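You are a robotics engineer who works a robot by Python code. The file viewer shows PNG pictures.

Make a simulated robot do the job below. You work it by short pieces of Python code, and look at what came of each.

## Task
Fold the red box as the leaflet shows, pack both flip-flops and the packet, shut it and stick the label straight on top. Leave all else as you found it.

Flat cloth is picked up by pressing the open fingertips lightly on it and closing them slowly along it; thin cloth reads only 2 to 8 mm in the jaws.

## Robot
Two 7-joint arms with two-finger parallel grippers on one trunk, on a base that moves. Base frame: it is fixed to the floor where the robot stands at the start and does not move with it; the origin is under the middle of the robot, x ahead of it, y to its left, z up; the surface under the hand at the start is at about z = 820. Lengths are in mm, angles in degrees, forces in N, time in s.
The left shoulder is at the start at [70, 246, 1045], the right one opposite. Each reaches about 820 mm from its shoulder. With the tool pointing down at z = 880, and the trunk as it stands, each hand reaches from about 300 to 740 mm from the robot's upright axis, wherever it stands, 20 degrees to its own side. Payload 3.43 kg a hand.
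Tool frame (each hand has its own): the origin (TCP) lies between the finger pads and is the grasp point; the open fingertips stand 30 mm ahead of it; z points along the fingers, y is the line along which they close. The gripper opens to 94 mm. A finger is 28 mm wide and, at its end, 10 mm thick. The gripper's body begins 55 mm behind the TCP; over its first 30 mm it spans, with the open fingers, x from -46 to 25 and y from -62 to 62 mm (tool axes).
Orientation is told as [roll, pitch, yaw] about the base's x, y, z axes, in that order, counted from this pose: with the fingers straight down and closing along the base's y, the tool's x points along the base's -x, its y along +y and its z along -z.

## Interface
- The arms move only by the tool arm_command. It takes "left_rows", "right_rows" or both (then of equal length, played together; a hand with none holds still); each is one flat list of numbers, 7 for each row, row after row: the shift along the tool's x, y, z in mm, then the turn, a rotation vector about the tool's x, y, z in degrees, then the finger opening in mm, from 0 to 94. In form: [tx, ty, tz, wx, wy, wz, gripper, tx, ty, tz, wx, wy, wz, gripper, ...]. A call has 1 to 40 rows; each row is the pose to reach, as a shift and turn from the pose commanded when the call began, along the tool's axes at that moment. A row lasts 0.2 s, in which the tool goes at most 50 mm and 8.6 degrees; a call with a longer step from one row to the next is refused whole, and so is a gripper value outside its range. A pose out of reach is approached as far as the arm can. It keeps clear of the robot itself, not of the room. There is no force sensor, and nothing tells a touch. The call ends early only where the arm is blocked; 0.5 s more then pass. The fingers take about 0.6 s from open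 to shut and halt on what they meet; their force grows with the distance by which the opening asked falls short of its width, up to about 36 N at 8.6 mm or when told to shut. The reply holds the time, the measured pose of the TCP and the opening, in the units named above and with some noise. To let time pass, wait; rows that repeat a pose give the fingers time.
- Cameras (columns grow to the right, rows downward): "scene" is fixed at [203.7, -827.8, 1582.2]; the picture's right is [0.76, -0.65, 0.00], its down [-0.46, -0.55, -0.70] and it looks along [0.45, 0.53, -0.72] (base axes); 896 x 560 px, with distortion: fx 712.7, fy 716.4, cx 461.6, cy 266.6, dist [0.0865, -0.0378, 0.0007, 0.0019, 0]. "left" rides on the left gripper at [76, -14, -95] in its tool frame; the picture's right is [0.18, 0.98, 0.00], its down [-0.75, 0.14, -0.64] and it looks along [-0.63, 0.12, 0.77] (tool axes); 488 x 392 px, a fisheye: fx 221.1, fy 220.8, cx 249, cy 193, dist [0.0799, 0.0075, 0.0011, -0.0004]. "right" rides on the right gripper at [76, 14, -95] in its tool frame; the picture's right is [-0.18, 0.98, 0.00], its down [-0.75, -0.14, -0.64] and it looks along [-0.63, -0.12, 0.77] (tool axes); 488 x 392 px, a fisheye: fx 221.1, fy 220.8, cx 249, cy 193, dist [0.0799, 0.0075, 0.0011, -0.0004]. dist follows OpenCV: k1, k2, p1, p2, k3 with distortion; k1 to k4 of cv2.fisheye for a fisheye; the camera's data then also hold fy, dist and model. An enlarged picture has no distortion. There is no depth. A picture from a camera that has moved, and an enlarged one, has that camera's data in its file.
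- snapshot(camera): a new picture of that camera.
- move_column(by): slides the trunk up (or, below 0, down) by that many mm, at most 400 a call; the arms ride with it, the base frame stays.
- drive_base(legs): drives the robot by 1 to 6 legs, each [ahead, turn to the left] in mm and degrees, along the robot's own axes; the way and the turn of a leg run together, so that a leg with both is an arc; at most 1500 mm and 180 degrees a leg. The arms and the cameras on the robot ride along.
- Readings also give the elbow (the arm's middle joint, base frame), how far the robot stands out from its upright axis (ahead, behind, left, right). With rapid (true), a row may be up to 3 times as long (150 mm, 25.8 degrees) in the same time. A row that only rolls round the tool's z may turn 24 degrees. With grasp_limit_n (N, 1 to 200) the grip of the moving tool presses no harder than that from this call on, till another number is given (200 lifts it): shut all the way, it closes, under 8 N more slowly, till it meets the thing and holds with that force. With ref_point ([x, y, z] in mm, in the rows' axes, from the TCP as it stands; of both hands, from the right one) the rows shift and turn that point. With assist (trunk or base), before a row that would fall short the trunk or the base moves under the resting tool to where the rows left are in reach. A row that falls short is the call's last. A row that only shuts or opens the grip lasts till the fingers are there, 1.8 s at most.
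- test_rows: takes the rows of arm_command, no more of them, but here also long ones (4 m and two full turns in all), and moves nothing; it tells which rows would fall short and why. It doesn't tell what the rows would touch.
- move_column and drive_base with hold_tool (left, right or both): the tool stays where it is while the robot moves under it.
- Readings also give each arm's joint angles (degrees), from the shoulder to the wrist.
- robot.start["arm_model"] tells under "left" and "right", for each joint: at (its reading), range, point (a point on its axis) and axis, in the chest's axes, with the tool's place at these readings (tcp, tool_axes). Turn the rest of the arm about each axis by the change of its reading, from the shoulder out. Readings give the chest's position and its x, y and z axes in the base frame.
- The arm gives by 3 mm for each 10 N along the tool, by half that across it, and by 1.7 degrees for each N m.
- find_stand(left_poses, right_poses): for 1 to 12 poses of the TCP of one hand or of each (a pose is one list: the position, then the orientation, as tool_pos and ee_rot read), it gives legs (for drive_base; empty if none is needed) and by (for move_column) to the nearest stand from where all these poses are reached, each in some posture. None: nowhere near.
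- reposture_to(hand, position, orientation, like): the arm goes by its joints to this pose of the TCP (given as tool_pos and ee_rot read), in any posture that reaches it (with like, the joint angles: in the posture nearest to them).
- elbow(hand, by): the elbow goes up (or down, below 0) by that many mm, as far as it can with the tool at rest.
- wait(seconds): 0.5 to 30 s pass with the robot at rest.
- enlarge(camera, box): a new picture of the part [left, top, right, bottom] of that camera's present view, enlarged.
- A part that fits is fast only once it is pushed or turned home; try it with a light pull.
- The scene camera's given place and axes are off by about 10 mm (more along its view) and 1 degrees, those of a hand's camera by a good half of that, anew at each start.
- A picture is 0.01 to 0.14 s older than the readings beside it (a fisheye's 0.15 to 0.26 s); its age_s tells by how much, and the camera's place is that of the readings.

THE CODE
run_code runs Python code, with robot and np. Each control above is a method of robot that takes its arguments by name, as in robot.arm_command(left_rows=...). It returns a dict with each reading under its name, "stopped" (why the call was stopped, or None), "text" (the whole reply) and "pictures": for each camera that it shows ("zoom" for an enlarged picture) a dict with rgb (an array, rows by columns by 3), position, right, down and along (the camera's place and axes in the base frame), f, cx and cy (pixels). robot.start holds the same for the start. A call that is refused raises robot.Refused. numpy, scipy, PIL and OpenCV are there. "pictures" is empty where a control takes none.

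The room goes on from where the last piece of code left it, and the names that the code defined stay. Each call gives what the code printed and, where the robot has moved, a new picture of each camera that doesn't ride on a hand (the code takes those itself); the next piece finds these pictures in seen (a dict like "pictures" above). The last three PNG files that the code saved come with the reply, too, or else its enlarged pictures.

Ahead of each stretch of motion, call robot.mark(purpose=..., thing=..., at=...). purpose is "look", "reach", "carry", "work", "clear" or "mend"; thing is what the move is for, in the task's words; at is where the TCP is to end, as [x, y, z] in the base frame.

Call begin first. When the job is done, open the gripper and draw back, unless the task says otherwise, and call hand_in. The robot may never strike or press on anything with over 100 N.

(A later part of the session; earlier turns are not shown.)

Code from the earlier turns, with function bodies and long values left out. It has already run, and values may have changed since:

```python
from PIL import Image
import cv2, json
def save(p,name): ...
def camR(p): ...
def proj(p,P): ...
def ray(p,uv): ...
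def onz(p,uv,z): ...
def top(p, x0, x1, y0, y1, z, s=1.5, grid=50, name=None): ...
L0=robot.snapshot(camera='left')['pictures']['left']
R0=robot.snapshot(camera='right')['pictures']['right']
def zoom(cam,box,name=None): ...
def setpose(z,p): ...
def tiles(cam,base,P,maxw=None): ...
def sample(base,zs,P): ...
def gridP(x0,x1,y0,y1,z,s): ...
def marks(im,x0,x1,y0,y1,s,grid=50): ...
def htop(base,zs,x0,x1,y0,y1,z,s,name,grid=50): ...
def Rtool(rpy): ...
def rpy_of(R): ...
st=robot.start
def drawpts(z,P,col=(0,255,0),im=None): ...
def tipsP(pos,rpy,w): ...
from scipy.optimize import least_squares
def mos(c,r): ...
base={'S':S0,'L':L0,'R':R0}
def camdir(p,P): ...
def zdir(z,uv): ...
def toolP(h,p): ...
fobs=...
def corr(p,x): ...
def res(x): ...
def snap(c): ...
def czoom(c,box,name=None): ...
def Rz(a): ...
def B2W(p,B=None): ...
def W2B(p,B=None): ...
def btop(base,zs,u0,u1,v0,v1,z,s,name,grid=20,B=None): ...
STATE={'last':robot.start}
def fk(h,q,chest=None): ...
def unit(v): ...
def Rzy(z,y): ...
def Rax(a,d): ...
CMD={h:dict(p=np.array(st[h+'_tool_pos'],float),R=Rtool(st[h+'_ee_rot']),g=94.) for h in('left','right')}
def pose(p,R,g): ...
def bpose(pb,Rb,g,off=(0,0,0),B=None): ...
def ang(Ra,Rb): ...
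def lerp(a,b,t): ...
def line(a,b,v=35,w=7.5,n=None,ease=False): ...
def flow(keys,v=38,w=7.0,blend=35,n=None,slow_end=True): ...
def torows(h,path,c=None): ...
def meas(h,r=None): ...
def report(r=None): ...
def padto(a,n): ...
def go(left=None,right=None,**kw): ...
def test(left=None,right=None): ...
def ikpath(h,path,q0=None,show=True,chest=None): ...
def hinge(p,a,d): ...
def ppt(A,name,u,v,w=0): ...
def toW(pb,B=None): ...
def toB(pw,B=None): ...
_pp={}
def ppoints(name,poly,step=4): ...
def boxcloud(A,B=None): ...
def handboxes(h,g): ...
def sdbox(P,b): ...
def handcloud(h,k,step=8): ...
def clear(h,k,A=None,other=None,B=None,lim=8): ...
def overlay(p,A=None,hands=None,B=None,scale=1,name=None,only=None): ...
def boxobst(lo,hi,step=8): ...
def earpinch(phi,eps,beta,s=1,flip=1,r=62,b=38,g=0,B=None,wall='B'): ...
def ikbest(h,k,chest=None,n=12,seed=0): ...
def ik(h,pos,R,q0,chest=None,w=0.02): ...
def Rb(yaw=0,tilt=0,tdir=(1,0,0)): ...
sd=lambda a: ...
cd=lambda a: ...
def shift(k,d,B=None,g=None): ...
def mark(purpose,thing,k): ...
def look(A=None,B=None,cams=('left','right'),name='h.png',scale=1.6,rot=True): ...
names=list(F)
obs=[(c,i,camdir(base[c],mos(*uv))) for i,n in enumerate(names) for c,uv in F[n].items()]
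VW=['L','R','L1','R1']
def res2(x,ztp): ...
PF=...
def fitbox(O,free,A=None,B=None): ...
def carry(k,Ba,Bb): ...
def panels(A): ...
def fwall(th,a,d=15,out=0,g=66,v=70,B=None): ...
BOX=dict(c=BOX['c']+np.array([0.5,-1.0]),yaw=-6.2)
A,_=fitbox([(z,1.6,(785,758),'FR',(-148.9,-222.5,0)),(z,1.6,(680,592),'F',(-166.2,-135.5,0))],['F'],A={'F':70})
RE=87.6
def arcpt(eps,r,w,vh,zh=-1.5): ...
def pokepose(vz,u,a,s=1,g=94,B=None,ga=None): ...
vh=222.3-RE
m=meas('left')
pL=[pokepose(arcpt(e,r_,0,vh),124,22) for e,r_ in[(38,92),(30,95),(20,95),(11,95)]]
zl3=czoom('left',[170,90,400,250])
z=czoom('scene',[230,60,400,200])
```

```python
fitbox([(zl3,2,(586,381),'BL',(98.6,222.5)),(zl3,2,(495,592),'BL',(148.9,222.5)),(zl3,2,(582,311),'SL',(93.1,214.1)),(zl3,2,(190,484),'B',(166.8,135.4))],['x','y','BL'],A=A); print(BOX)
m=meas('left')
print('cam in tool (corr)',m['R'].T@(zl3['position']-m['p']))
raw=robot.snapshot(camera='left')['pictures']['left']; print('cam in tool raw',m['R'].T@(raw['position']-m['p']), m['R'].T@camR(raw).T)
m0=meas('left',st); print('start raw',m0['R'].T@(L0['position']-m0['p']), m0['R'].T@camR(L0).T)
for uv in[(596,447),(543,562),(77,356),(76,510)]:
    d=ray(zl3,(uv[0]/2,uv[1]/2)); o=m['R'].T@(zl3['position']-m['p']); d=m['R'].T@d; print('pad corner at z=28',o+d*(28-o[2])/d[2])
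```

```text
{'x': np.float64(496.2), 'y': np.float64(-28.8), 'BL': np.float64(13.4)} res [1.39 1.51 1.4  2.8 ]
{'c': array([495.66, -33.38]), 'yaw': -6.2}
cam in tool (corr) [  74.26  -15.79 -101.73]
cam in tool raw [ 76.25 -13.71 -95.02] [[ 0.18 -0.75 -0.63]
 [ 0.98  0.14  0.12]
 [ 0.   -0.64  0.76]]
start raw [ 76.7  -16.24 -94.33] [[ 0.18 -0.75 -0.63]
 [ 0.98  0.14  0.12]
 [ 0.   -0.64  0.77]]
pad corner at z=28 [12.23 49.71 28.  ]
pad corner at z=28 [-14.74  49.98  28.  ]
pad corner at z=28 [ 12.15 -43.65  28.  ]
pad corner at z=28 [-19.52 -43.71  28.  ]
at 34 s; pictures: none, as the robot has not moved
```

```python
MOUNT={'left':(np.array([76,-14,-95.]),None),'right':(np.array([76,14,-95.]),None)}
def ortho(M): u,_,vt=np.linalg.svd(M); return u@vt
for h,p in(('left',L0),('right',R0)):
    MOUNT[h]=(MOUNT[h][0],ortho(np.array([[0.1832,0.9831,0],[-0.7532,0.1411,-0.6425],[-0.6318,0.1177,0.7663]])*([1,1,1] if h=='left' else [1,-1,1])*(np.array([[1],[1],[1]]) if h=='left' else np.array([[-1],[1],[1]]))))
    print(MOUNT[h][1]); print(camR(p)@Rtool(st[h+'_ee_rot']))
def camfrom(h,k,like):
    q=dict(like); q['position']=k['p']+k['R']@MOUNT[h][0]; q['right'],q['down'],q['along']=MOUNT[h][1]@k['R'].T; return q
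def toolfrom(h,p):
    R=ortho(camR(p)).T@MOUNT[h][1]; return pose(p['position']-R@MOUNT[h][0],R,0)
ID=pose((0,0,0),np.eye(3),0)
def res3(x):
    cal={'S':x[0:6],'L':x[6:12],'R':x[12:18]}
    cams={c:corr(base[c],cal[c[0]]) for c in base}
    for j,c in enumerate(VW): cams[c]=corr(cams[c],x[22+6*j:28+6*j])
    zt,hw,zf,dy=x[18:22]; P=x[46:].reshape(-1,2); out=[]
    for c,i,d in obs:
        Q=np.array([*P[i],zt]); dist=np.linalg.norm(Q-cams[c]['position']); out+=list((camdir(cams[c],Q)-d)*dist/0.4)
    for c,h,(sx,y),d in fobs:
        if c=='S': Q=toolP(h,(sx*hw,y,zf)); cm=cams['S']
        else: Q=np.array([sx*hw,y+np.sign(y)*dy,zf]); cm=corr(camfrom(h,ID,L0),cal[c])
        dist=np.linalg.norm(Q-cm['position']); out+=list((camdir(cm,Q)-d)*dist/(1.5 if c=='S' else 0.3))
    out+=list(x[0:3]/[10,10,20])+list(x[3:6]/1)+list(x[6:9]/4)+list(x[9:12]/0.6)+list(x[12:15]/4)+list(x[15:18]/0.6)+[(zt-823)/0.3,(hw-13.5)/0.7,(zf-30)/2,dy/1.0]
    out+=list((x[22:46].reshape(4,6)/[1,1,1,.15,.15,.15]).ravel())
    return np.array(out)
x0=np.r_[np.zeros(18),823,13.5,30,0,np.zeros(24),np.array([PF[n] for n in names]).ravel()]
sol=least_squares(res3,x0); x=sol.x
print(x[:18].reshape(3,6),x[18:22],'cost',sol.cost); print(x[22:46].reshape(4,6))
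PF2=dict(zip(names,x[46:].reshape(-1,2))); print([ (n,PF2[n]-PF[n]) for n in 'ACGHEK'])
```

```text
[[ 0.18  0.98  0.  ]
 [-0.75  0.14 -0.64]
 [-0.63  0.12  0.77]]
[[ 0.18  0.98  0.  ]
 [-0.75  0.14 -0.64]
 [-0.63  0.12  0.77]]
[[-0.18  0.98 -0.  ]
 [-0.75 -0.14 -0.64]
 [-0.63 -0.12  0.77]]
[[-0.18  0.98 -0.  ]
 [-0.75 -0.14 -0.64]
 [-0.63 -0.12  0.77]]
[[-0.79 -0.44 16.4   1.3   0.09  0.04]
 [-4.52  4.06 -4.01 -0.29 -0.43  0.1 ]
 [ 0.02 -0.93  2.06  0.16  0.07  0.4 ]] [822.92  13.6   28.35   0.24] cost 27.54742573347347
[[ 0.02  0.46 -0.01  0.01 -0.06  0.03]
 [-0.    0.37 -0.54 -0.02 -0.08 -0.02]
 [ 0.56  1.01  0.12  0.05 -0.03 -0.04]
 [ 0.36 -1.35  0.22 -0.04  0.06 -0.04]]
[('A', array([-1.3 ,  1.45])), ('C', array([-1.95, -0.  ])), ('G', array([-0.18,  0.94])), ('H', array([-0.89, -0.43])), ('E', array([-2.56, -0.75])), ('K', array([-1.12,  2.51]))]
at 34 s; pictures: none, as the robot has not moved
```

```python
CAL={'scene':x[0:6].copy(),'left':x[6:12].copy(),'right':x[12:18].copy()}
print(np.linalg.norm(PF2['E']-PF2['K'])/589,np.linalg.norm(PF2['C']-PF2['A'])/265, np.linalg.norm(PF2['G']-PF2['H'])/272)
KS=0.9915; _pp.clear()
def fuse(h,p):
    a=toolfrom(h,p); b=meas(h); b['g']=0; return camfrom(h,lerp(a,b,0.5),p)
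def snap(c):
    p=robot.snapshot(camera=c)['pictures'][c]; return corr(p if c=='scene' else fuse(c,p),CAL[c])
def czoom(c,box,name=None):
    p=zoom(c,box,name); return corr(p if c=='scene' else fuse(c,p),CAL[c])
z=czoom('scene',[60,40,580,400]); zl3=czoom('left',[170,90,400,250])
def K(u,v,w=0): return (u*KS,v*KS,w)
_,Bs=fitbox([(z,1.6,(662,868),'IR',K(-86.5,-294.5)),(z,1.6,(958,715),'IR',K(86.5,-294.5)),(z,1.6,(1192,440),'DR',K(318,-193.5)),(z,1.6,(874,141),'DL',K(318,193.5)),(z,1.6,(283,262),'IL',K(-86.5,294.5))],['x','y','yaw'])
fitbox([(zl3,2,(586,381),'BL',K(99,223.5)),(zl3,2,(495,592),'BL',K(149.5,223.5)),(zl3,2,(582,311),'SL',K(93.5,215)),(zl3,2,(190,484),'B',K(167.5,136))],['x','y','BL'],A=A,B=Bs)
A['BL']=14
overlay(z,A,B=Bs,scale=1.6,name='z1.png'); P1=look(A,B=Bs)
```

```text
0.9913449386624815 0.9897815271809247 0.9886756051350026
{'x': np.float64(493.9), 'y': np.float64(-32.2), 'yaw': np.float64(-6.1)} res [1.49 0.3  1.23 1.33 1.34]
{'x': np.float64(496.1), 'y': np.float64(-31.0), 'BL': np.float64(13.6)} res [1.28 1.45 1.38 2.55]
at 34 s; pictures: z1.png, h.png
```

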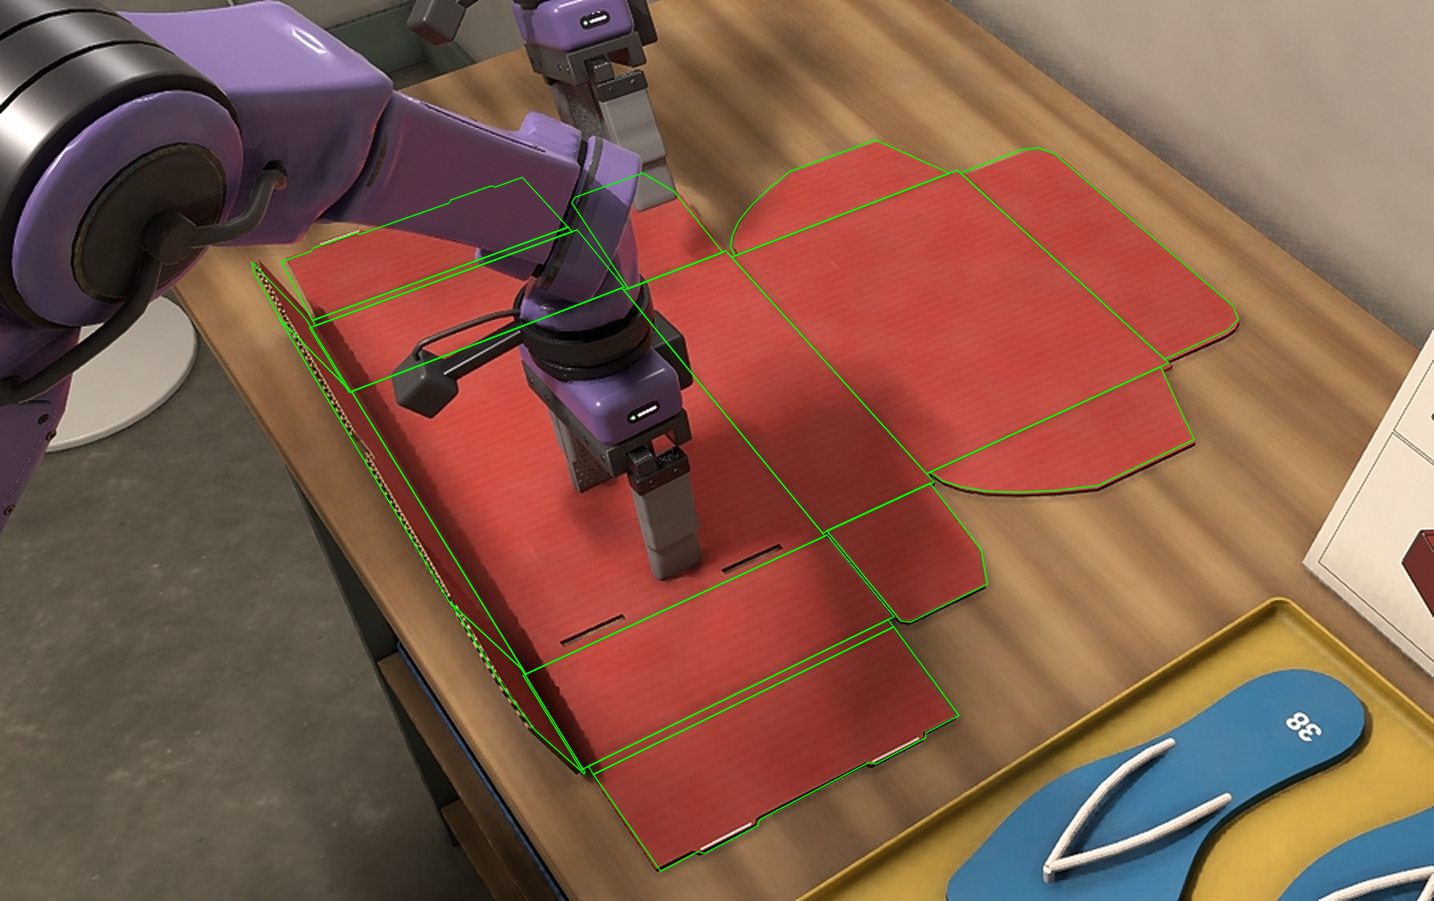

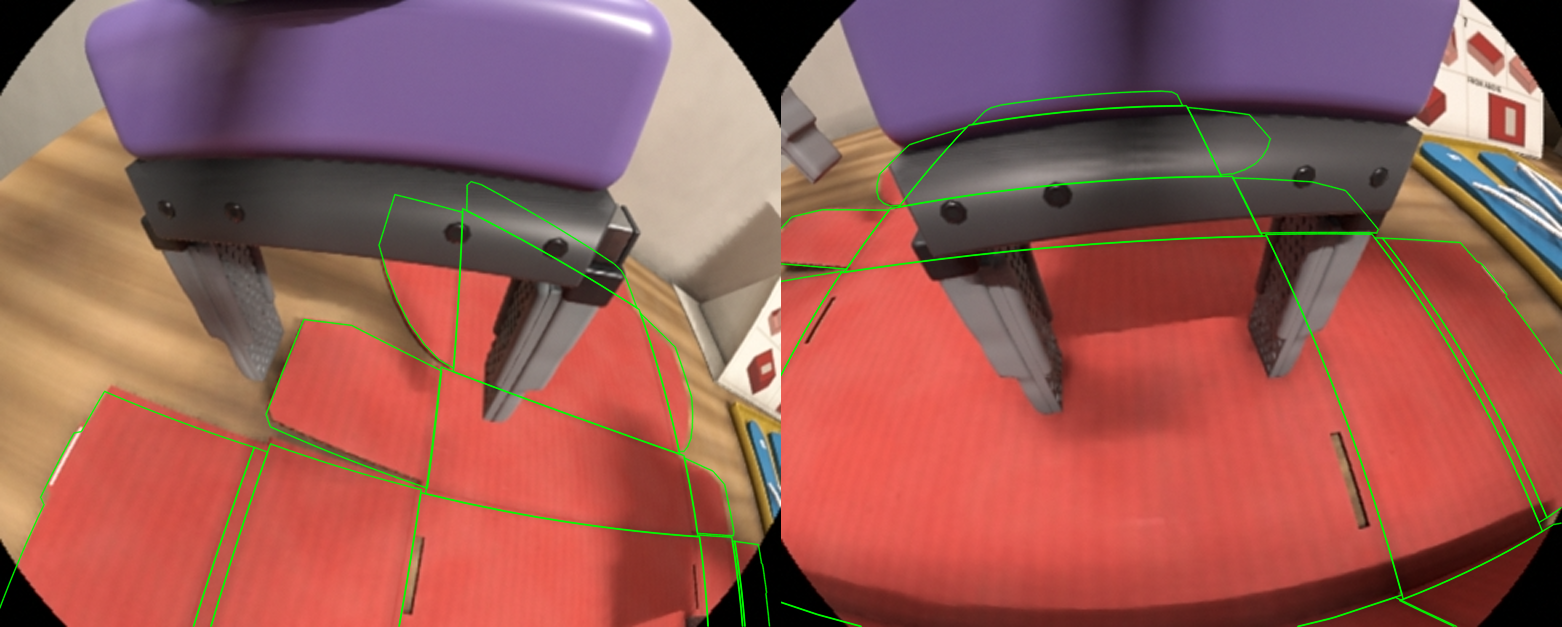

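```python
BOX=dict(c=np.array([495.,-32.]),yaw=-6.15)
VH=134.6; RE=87.3
def flapE(eps,a,d,vh,R_,zh=-1.5):
    """pad tip edge (v,z) when the flap's outer corner lies d up the pad"""
    if eps+a<=90:
        C=arcpt(eps,R_,-1.5,vh,zh); return (C[0]-d*sd(a),C[1]-d*cd(a))
    return arcpt(eps,R_-d,-1.5,vh,zh)
def pp(vz,u,a,g,s=1): return bpose((u,s*vz[0],vz[1]),Rb(0,a,(0,-s,0)),g,off=(0,s*min(g,92)/2,30))
pL=[pp((226,7),131,22,94),pp((219,3.5),135,22,90)]
seq=[(16,22,16,84),(24,22,17,74),(35,21,19,62),(47,18,23,50),(59,14,28,40),(70,9,33,30),(80,4,38,22),(86,0,42,16)]
pL+=[pp(flapE(e,a,d,VH,RE),135,a,g) for e,a,d,g in seq]
kP=bpose((135,135.2,44.5),Rb(0),12,off=(0,0,30)); pL+=[kP]
for k,e in zip(pL,[14,14]+[s[0] for s in seq]+[87]): print(e,clear('left',k,{**A,'BL':e},other=CMD['right'],lim=4))
mark('work','left back ear of the red box',kP)
r=go(left=pL)
r=go(left=[pose(kP['p'],kP['R'],0)],grasp_limit_n=7)
A['BL']=90
z=czoom('scene',[230,60,400,200]); overlay(z,A,scale=1.3,name='z1.png')
P1=look(A)
```

```text
14 []
14 [(2.6, 'tip+', 'table')]
16 [(-0.5, 'tip+', 'BL')]
24 [(-0.5, 'tip+', 'BL')]
35 [(-0.5, 'tip+', 'BL'), (3.4, 'mid+', 'BL')]
47 [(-0.6, 'tip+', 'BL'), (-0.4, 'mid+', 'BL')]
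59 [(-0.7, 'mid+', 'BL'), (0.7, 'tip+', 'BL')]
70 [(-0.8, 'mid+', 'BL'), (1.3, 'tip+', 'BL')]
80 [(-0.9, 'mid+', 'BL'), (0.7, 'tip+', 'BL')]
86 [(-1.0, 'mid+', 'BL'), (0.3, 'tip+', 'BL')]
87 [(-0.5, 'mid+', 'BL'), (0.5, 'tip+', 'BL')]
t 36.5 stopped: None chest [-3.4, -0.4, 1045.4]
  left pos [642.8  88.1 911.5] err(box axes) [-0.92  0.04 14.  ] rot err [ 0.3  -0.5   0.25] g 12.2 q [117  -3  32  45  -1 -91  46]
  right pos [ 494.  -101.   852.5] err(box axes) [0.74 0.55 5.19] rot err [ 0.05 -0.6  -0.16] g 81.0 q [140   3  26 100 -12 -55  53]
t 38.2 stopped: None chest [-3.7, -0.7, 1045.2]
  left pos [643.4  86.4 912.3] err(box axes) [-0.14 -1.58 14.8 ] rot err [-0.5  -0.7  -0.25] g 2.7 q [117  -3  32  45  -1 -91  46]
  right pos [ 492.3 -100.6  852.7] err(box axes) [-1.    0.76  5.39] rot err [ 0.06 -0.7  -0.06] g 81.0 q [140   3  26 100 -12 -55  53]
at 38 s; pictures: scene, z1.png, h.png
```

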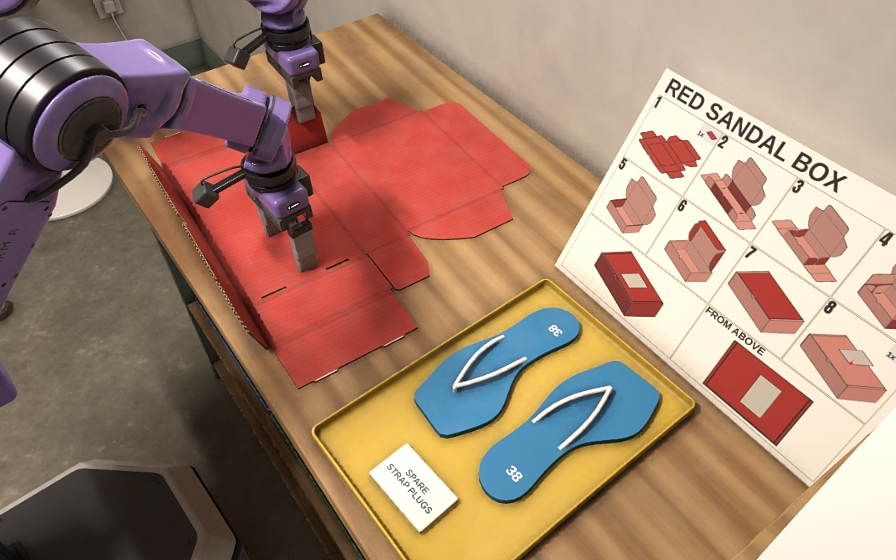

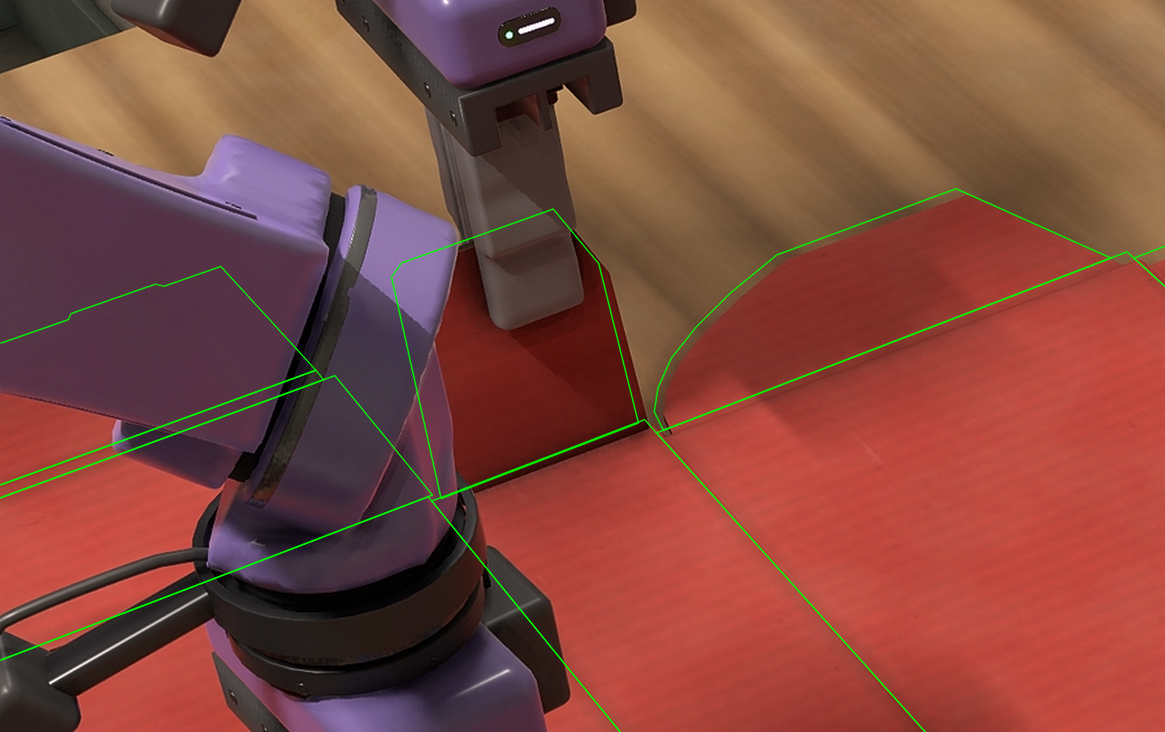

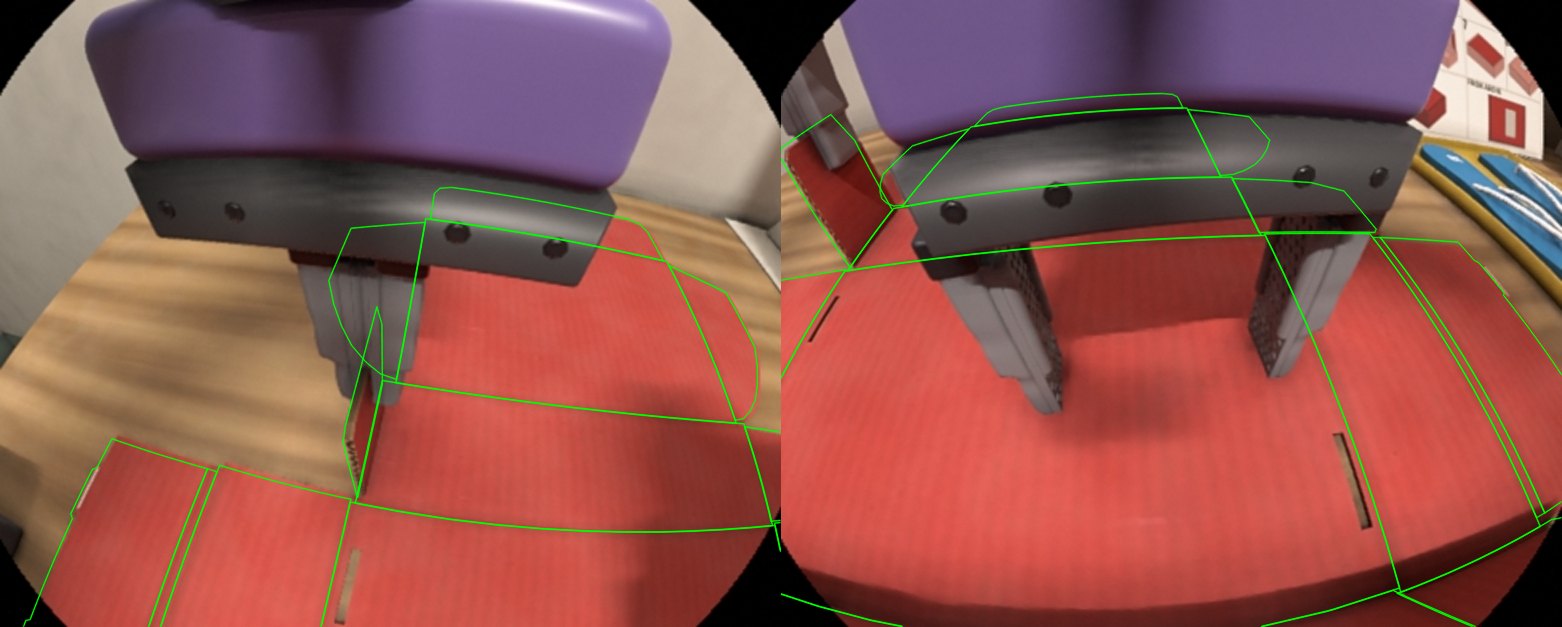

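```python
czoom('left',[225,115,305,245],'z2.png')
czoom('right',[425,270,488,350],'z3.png')
k=shift(CMD['left'],(0,0,14)); mark('mend','left back ear of the red box',k)
r=go(left=line(CMD['left'],k,n=2))
czoom('left',[225,115,305,245],'z1.png')
```

```text
t 39.0 stopped: None chest [-1.3, 0.1, 1044.4]
  left pos [643.4  86.  912.5] err(box axes) [-0.1  -1.98  1.  ] rot err [-0.4  -0.3  -0.25] g 2.6 q [117  -3  32  46   0 -91  46]
  right pos [ 492.5 -100.6  852.6] err(box axes) [-0.8   0.79  5.29] rot err [ 0.02 -0.2   0.04] g 81.0 q [140   4  26 100 -12 -55  53]
at 39 s; pictures: scene, z2.png, z3.png, z1.png
```

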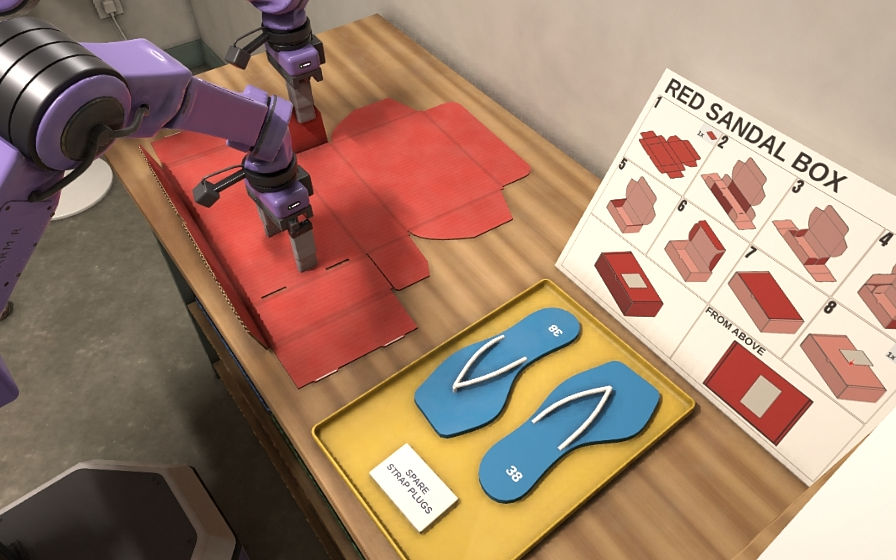

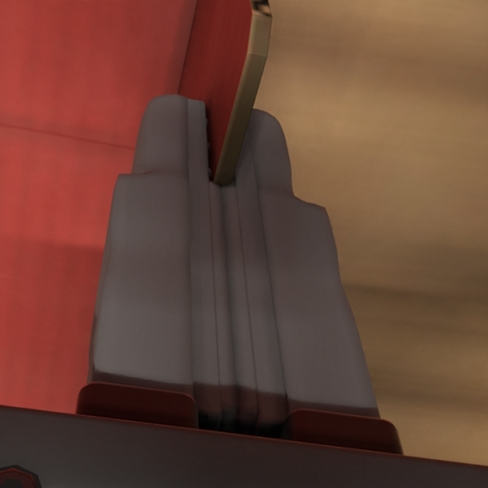

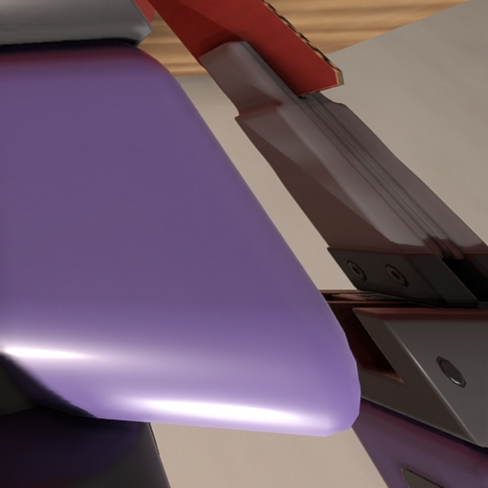

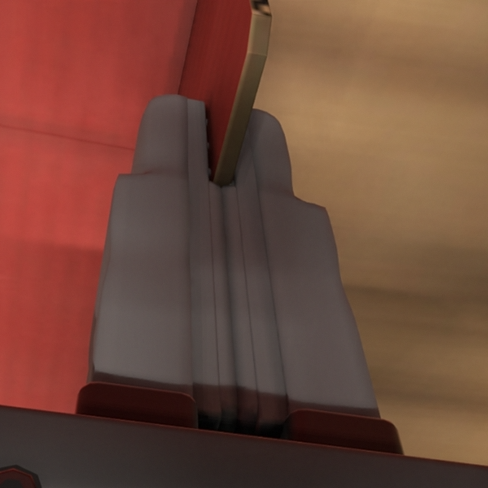

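```python
UH=91.2
def backarc(al,tilt,r_=86.4,v=134.6,g=0):
    return bpose((UH+r_*cd(al),v,-1.5+r_*sd(al)),Rb(0,tilt,(1,0,0)),g,off=(0,0,16.5))
print(toB(CMD['left']['p']+CMD['left']['R']@[0,0,16.5]),toB(backarc(59.5,0)['p']+[0,0,-16.5]))
als=[62,67,74,81,88,95,101]
pL=[backarc(a,15*(a-59.5)/82.5) for a in als]
mark('work','back wall of the red box',pL[-1])
r=go(left=pL)
A['B']=43
z=czoom('scene',[200,0,560,260]); overlay(z,A,scale=1.5,name='z1.png')
czoom('left',[215,105,315,245],'z2.png')
P1=look(A)
```

```text
[135.  135.2  72. ] [135.05 134.6   72.94]
t 41.0 stopped: None chest [-1.2, 1.0, 1045.1]
  left pos [584.3  94.  925.3] err(box axes) [2.74 0.24 2.63] rot err [ 0.5  -0.65  0.42] g 4.2 q [136   4  31  81 -13 -67  48]
  right pos [ 491.9 -100.   852.5] err(box axes) [-1.46  1.32  5.19] rot err [-0.01  0.1   0.54] g 80.9 q [140   4  26 100 -12 -55  53]
at 41 s; pictures: scene, z1.png, z2.png, h.png
```

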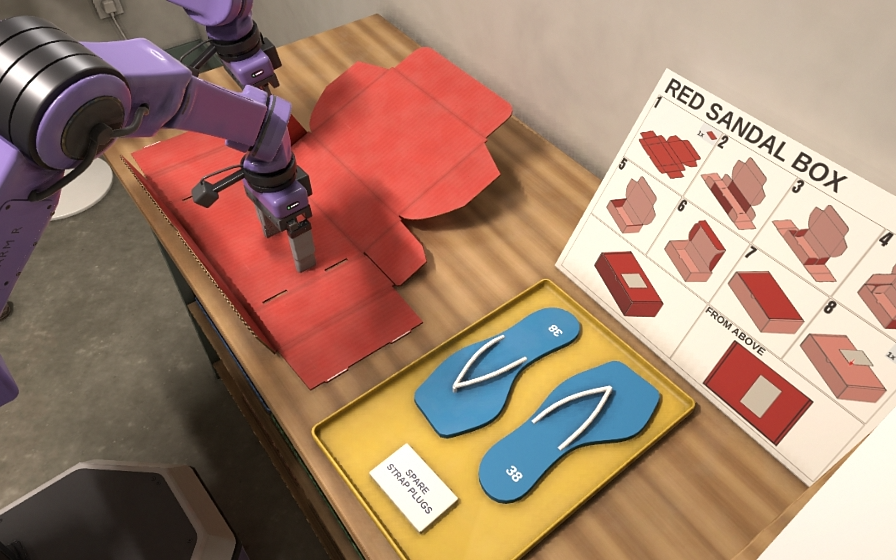

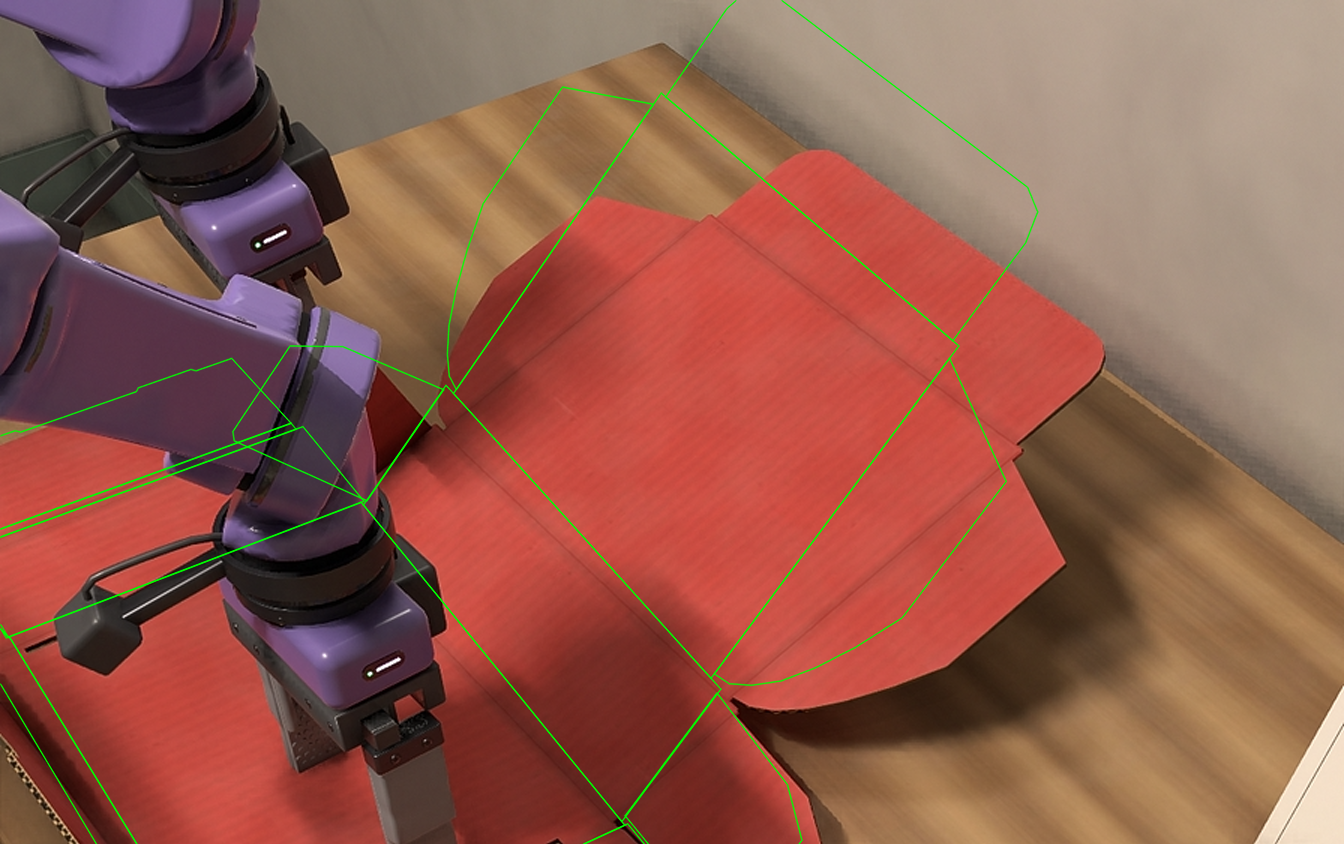

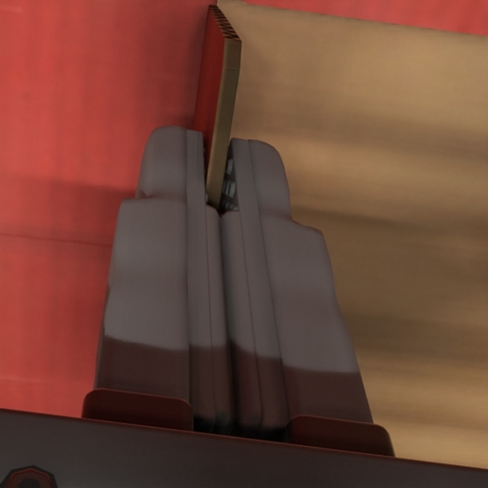

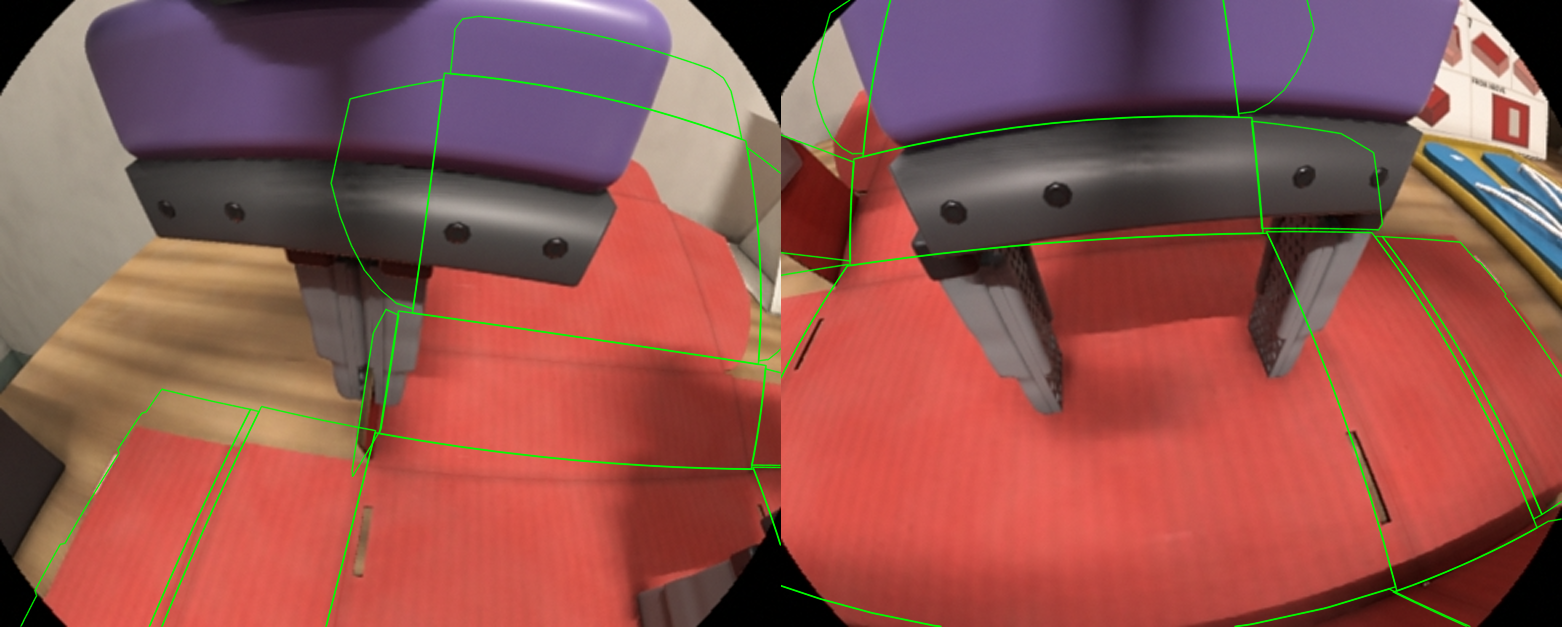

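```python
z=czoom('scene',[100,20,560,410]); Image.fromarray(cv2.resize(z['rgb'],None,fx=1.8,fy=1.8,interpolation=cv2.INTER_CUBIC)).save('z1.png')
zr=czoom('right',[390,170,488,330],'z3.png')
zl=czoom('left',[200,20,440,200]); Image.fromarray(cv2.resize(zl['rgb'],None,fx=2,fy=2,interpolation=cv2.INTER_CUBIC)).save('z2.png')
```

```text
at 41 s; pictures: z1.png, z3.png, z2.png
```

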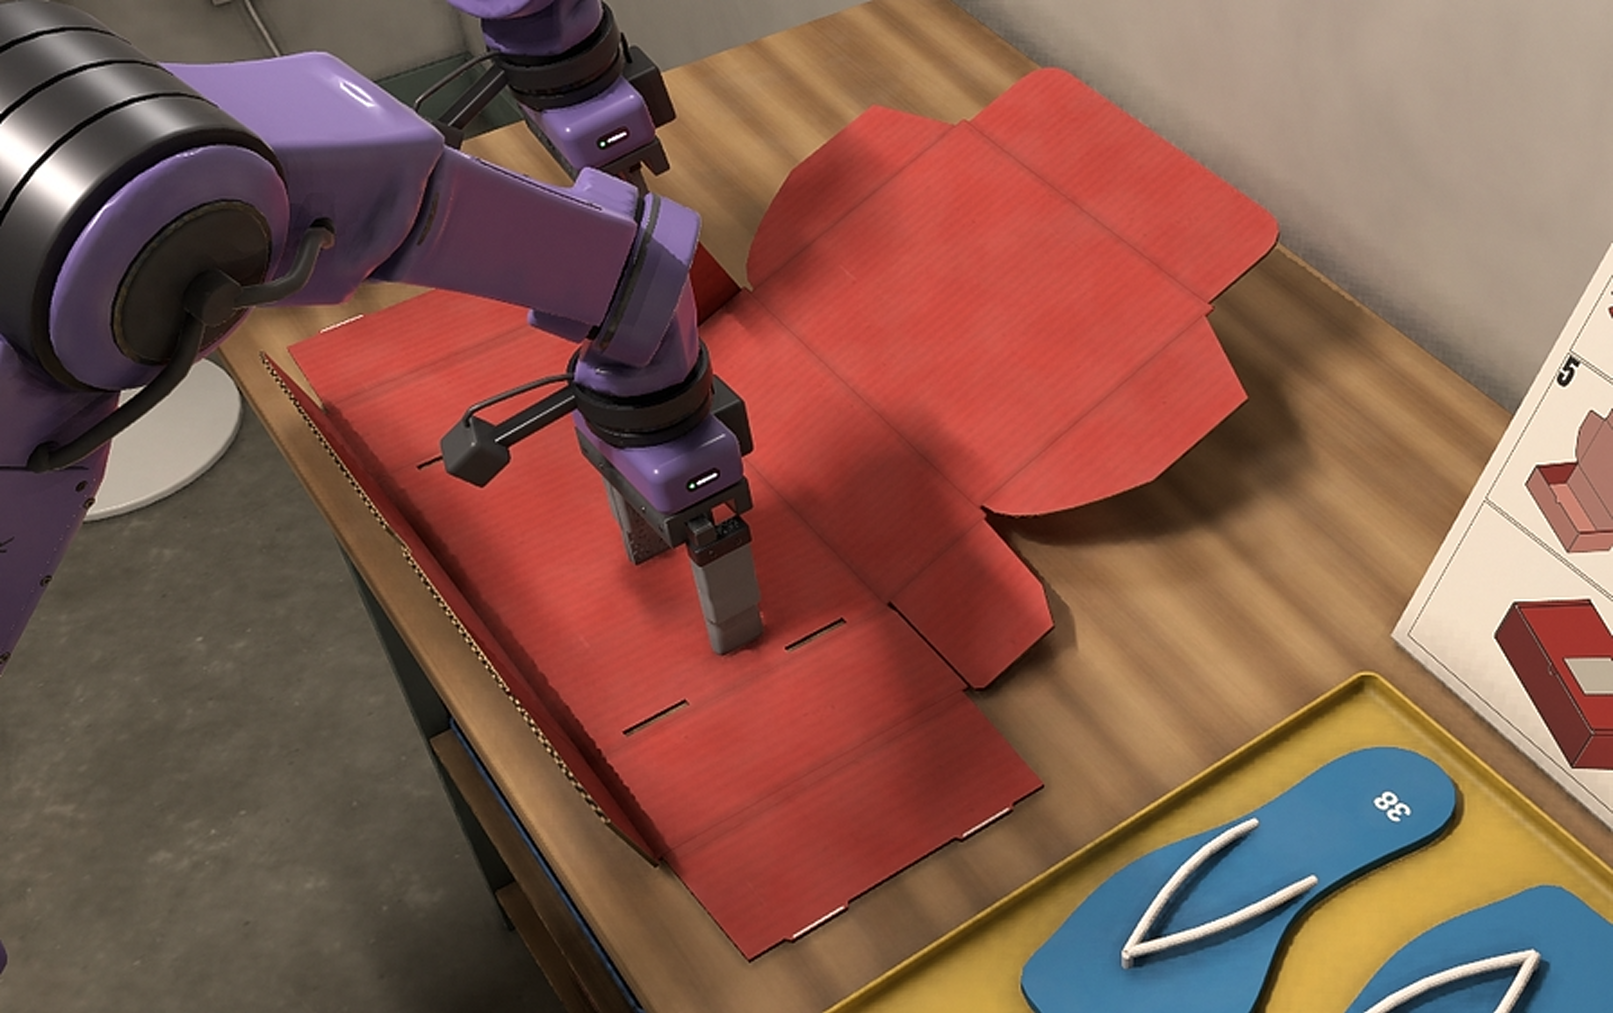

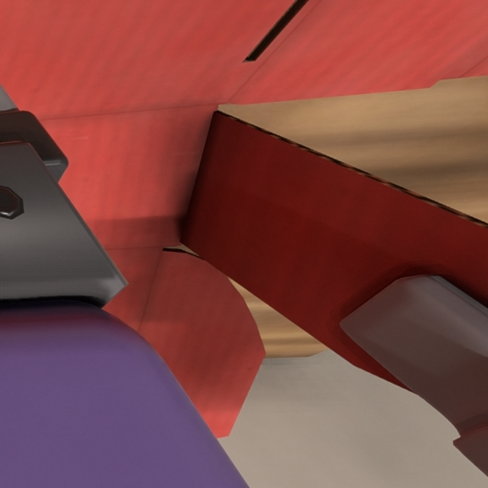

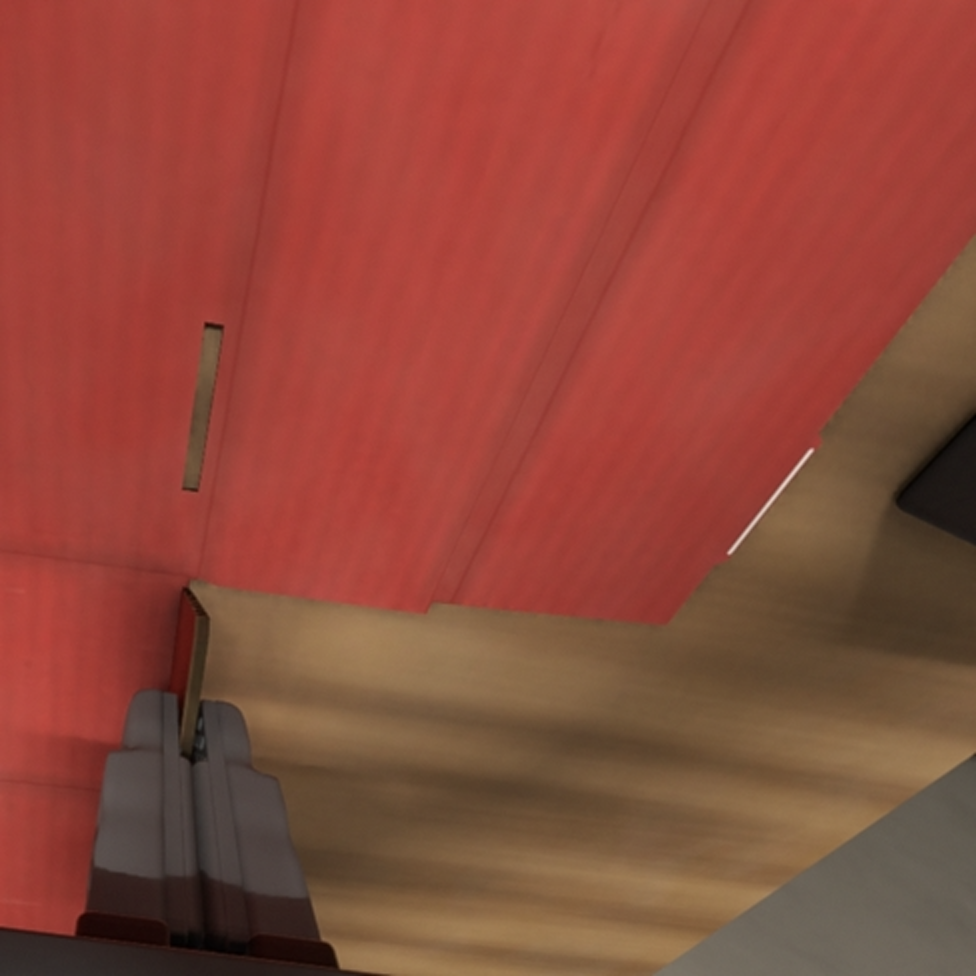

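```python
O=[(z,1.8,(749,958),'IR',K(-86.5,-294.5)),(z,1.8,(1042,785),'IR',K(86.5,-294.5)),(z,1.8,(289,347),'IL',K(-86.5,294.5)),
(z,1.8,(1247,399),'DR',K(318,-193.5)),(z,1.8,(874,106),'DL',K(318,193.5)),(z,1.8,(1212,310),'lid',K(347.5,-127.5)),(z,1.8,(965,121),'lid',K(347.5,127.5)),
(z,1.8,(1052,627),'BR',K(149.5,-223.5)),(z,1.8,(986,515),'B',K(167.5,-136)),(z,1.8,(744,290),'B',K(167.5,136)),
(zl,2,(667,624),'IL',K(86.5,294.5)),(zl,2,(426,613),'SL',K(93.5,215))]
A,BOX=fitbox(O,['x','y','yaw','B','lid','DL','DR','BR'],A={**A,'B':30})
def inear(h,k,A,n='BL'):
    T=panels(A)[n][0]; s=1 if n[1]=='L' else -1; out={}
    for nm,q in dict(P=(0,0,16.5),tipnear=(14,0,30),tipfar=(-14,0,30),railnear=(12,0,4),railfar=(-12,0,4)).items():
        p=T[:3,:3].T@(toB(k['p']+k['R']@np.array(q,float))-T[:3,3]); out[nm]=np.array([s*p[1]-134.4,abs(p[0])-91.2,p[2]])
    return out
print(inear('left',meas('left'),A))
overlay(zr,A,scale=2,name='z3.png',only=['BL','B'])
```

```text
{'x': np.float64(481.9), 'y': np.float64(-34.1), 'yaw': np.float64(-2.3), 'B': np.float64(19.4), 'lid': np.float64(0.2), 'DL': np.float64(0.8), 'DR': np.float64(0.6), 'BR': np.float64(0.3)} res [1.68 0.71 1.63 0.39 1.07 0.27 0.38 1.05 1.07 1.77 0.27 0.56]
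{'P': array([78.26, 36.45,  2.19]), 'tipnear': array([67.73, 20.12,  1.34]), 'tipfar': array([62.31, 47.54,  3.03]), 'railnear': array([92.85, 27.13,  1.46]), 'railfar': array([88.2 , 50.63,  2.91])}
at 41 s; pictures: z3.png
```

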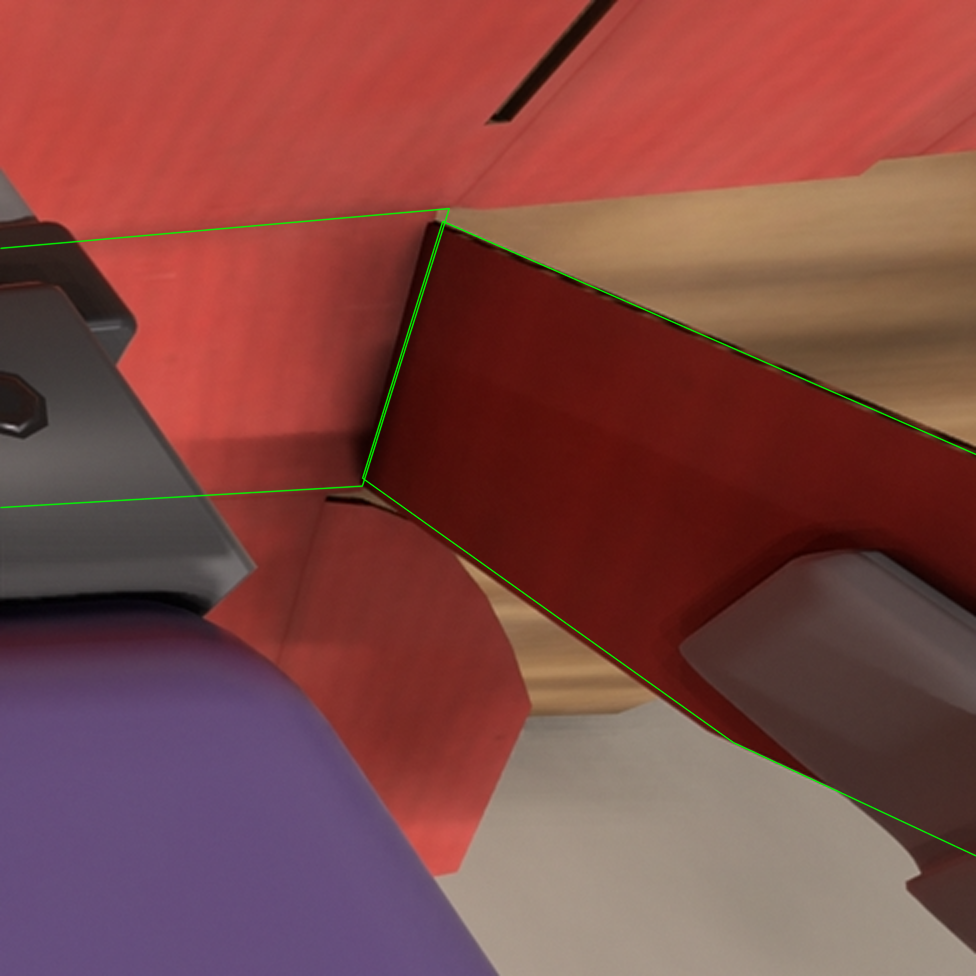

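```python
def earhold(phi,a,b,rel,eps=90,g=0,s=1,off=(0,0,16.5),B=None):
    n='B'+('L' if s>0 else 'R'); T=panels({'B':phi,n:eps})[n][0]
    av=T[:3,:3]@[0,s,0]; bv=T[:3,:3]@[1,0,0]; nn=T[:3,:3]@[0,0,1]
    p=T[:3,:3]@np.array([91.2+b,s*(134.4+a),-0.8])+T[:3,3]
    return bpose(p,Rzy(-(cd(rel)*av+sd(rel)*bv),-s*nn),g,off=off,B=B)
k=earhold(19.4,78.3,36.5,12); m=meas('left'); print(k['p']-m['p'],k['p']-CMD['left']['p'],ang(k['R'],m['R']))
for phi,eps in[(40,90),(50,90),(55,90),(60,90),(65,90),(55,75),(60,70),(65,60),(68,55)]:
    k=earhold(phi,78.3,36.5,12,eps); q,e1,e2=ik('left',k['p'],k['R'],STATE['last']['left_joint angles'])
    print(phi,eps,np.round(q),[c for c in clear('left',k,{**A,'B':phi,'BL':eps},other=CMD['right'],lim=15) if c[2]!='BL'][:4])
```

```text
[0.4  2.97 0.08] [3.15 2.92 2.71] 3.5487304788080016
40 90 [153.  -2.  23. 107. -33. -29.  58.] []
50 90 [162. -17.  17. 118. -41.  -7.  66.] []
55 90 [ 161.  -12.   21.  122. -107.  -15.  133.] []
60 90 [ 160.  -11.   23.  126. -125.  -24.  156.] [(0.5, 'cam', 'F'), (1.5, 'cam', 'FL')]
65 90 [ 151.    4.   29.  129. -122.  -46.  152.] [(-17.3, 'cam', 'F'), (-7.2, 'cam', 'FL'), (6.7, 'stalk', 'F'), (7.8, 'stalk', 'FL')]
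55 75 [159.  -6.  10. 125. -48.  16.  45.] []
60 70 [158.  -6.   7. 128. -49.  30.  33.] [(3.2, 'cam', 'FL')]
65 60 [151.  15.   6. 127. -59.  33.  16.] [(-4.6, 'cam', 'FL')]
68 55 [148.  28.   8. 126. -66.  30.   9.] [(4.8, 'cam', 'FL')]
at 41 s; pictures: none, as the robot has not moved
```

```python
pL=[earhold(p,78.6,36.5,12) for p in(19.6,23,29,35,41,47,51,53)]
test(left=pL)
hR=shift(CMD['right'],(-0.5,0.5,-1.5))
mark('work','back wall of the red box',pL[-1])
r=go(left=pL,right=[hR],grasp_limit_n=25)
A['B']=53
z=czoom('scene',[100,0,560,410]); overlay(z,A,scale=1.8,name='z1.png')
zr=czoom('right',[390,130,488,330]); overlay(zr,A,scale=2,name='z3.png',only=['BL','B'])
P1=look(A)
```

```text
every row is in reach
t 43.9 stopped: None chest [-1.5, 1.0, 1045.5]
  left pos [526.8  98.8 912.7] err(box axes) [ 0.02 -0.51  0.78] rot err [-0.15 -0.9   0.28] g 2.3 q [143  20  38 121 -95 -50 115]
  right pos [490.9 -98.6 852.8] err(box axes) [-1.92  2.27  6.99] rot err [0.1  0.   0.74] g 81.0 q [140   4  27 100 -12 -55  53]
at 44 s; pictures: scene, z1.png, z3.png, h.png
```

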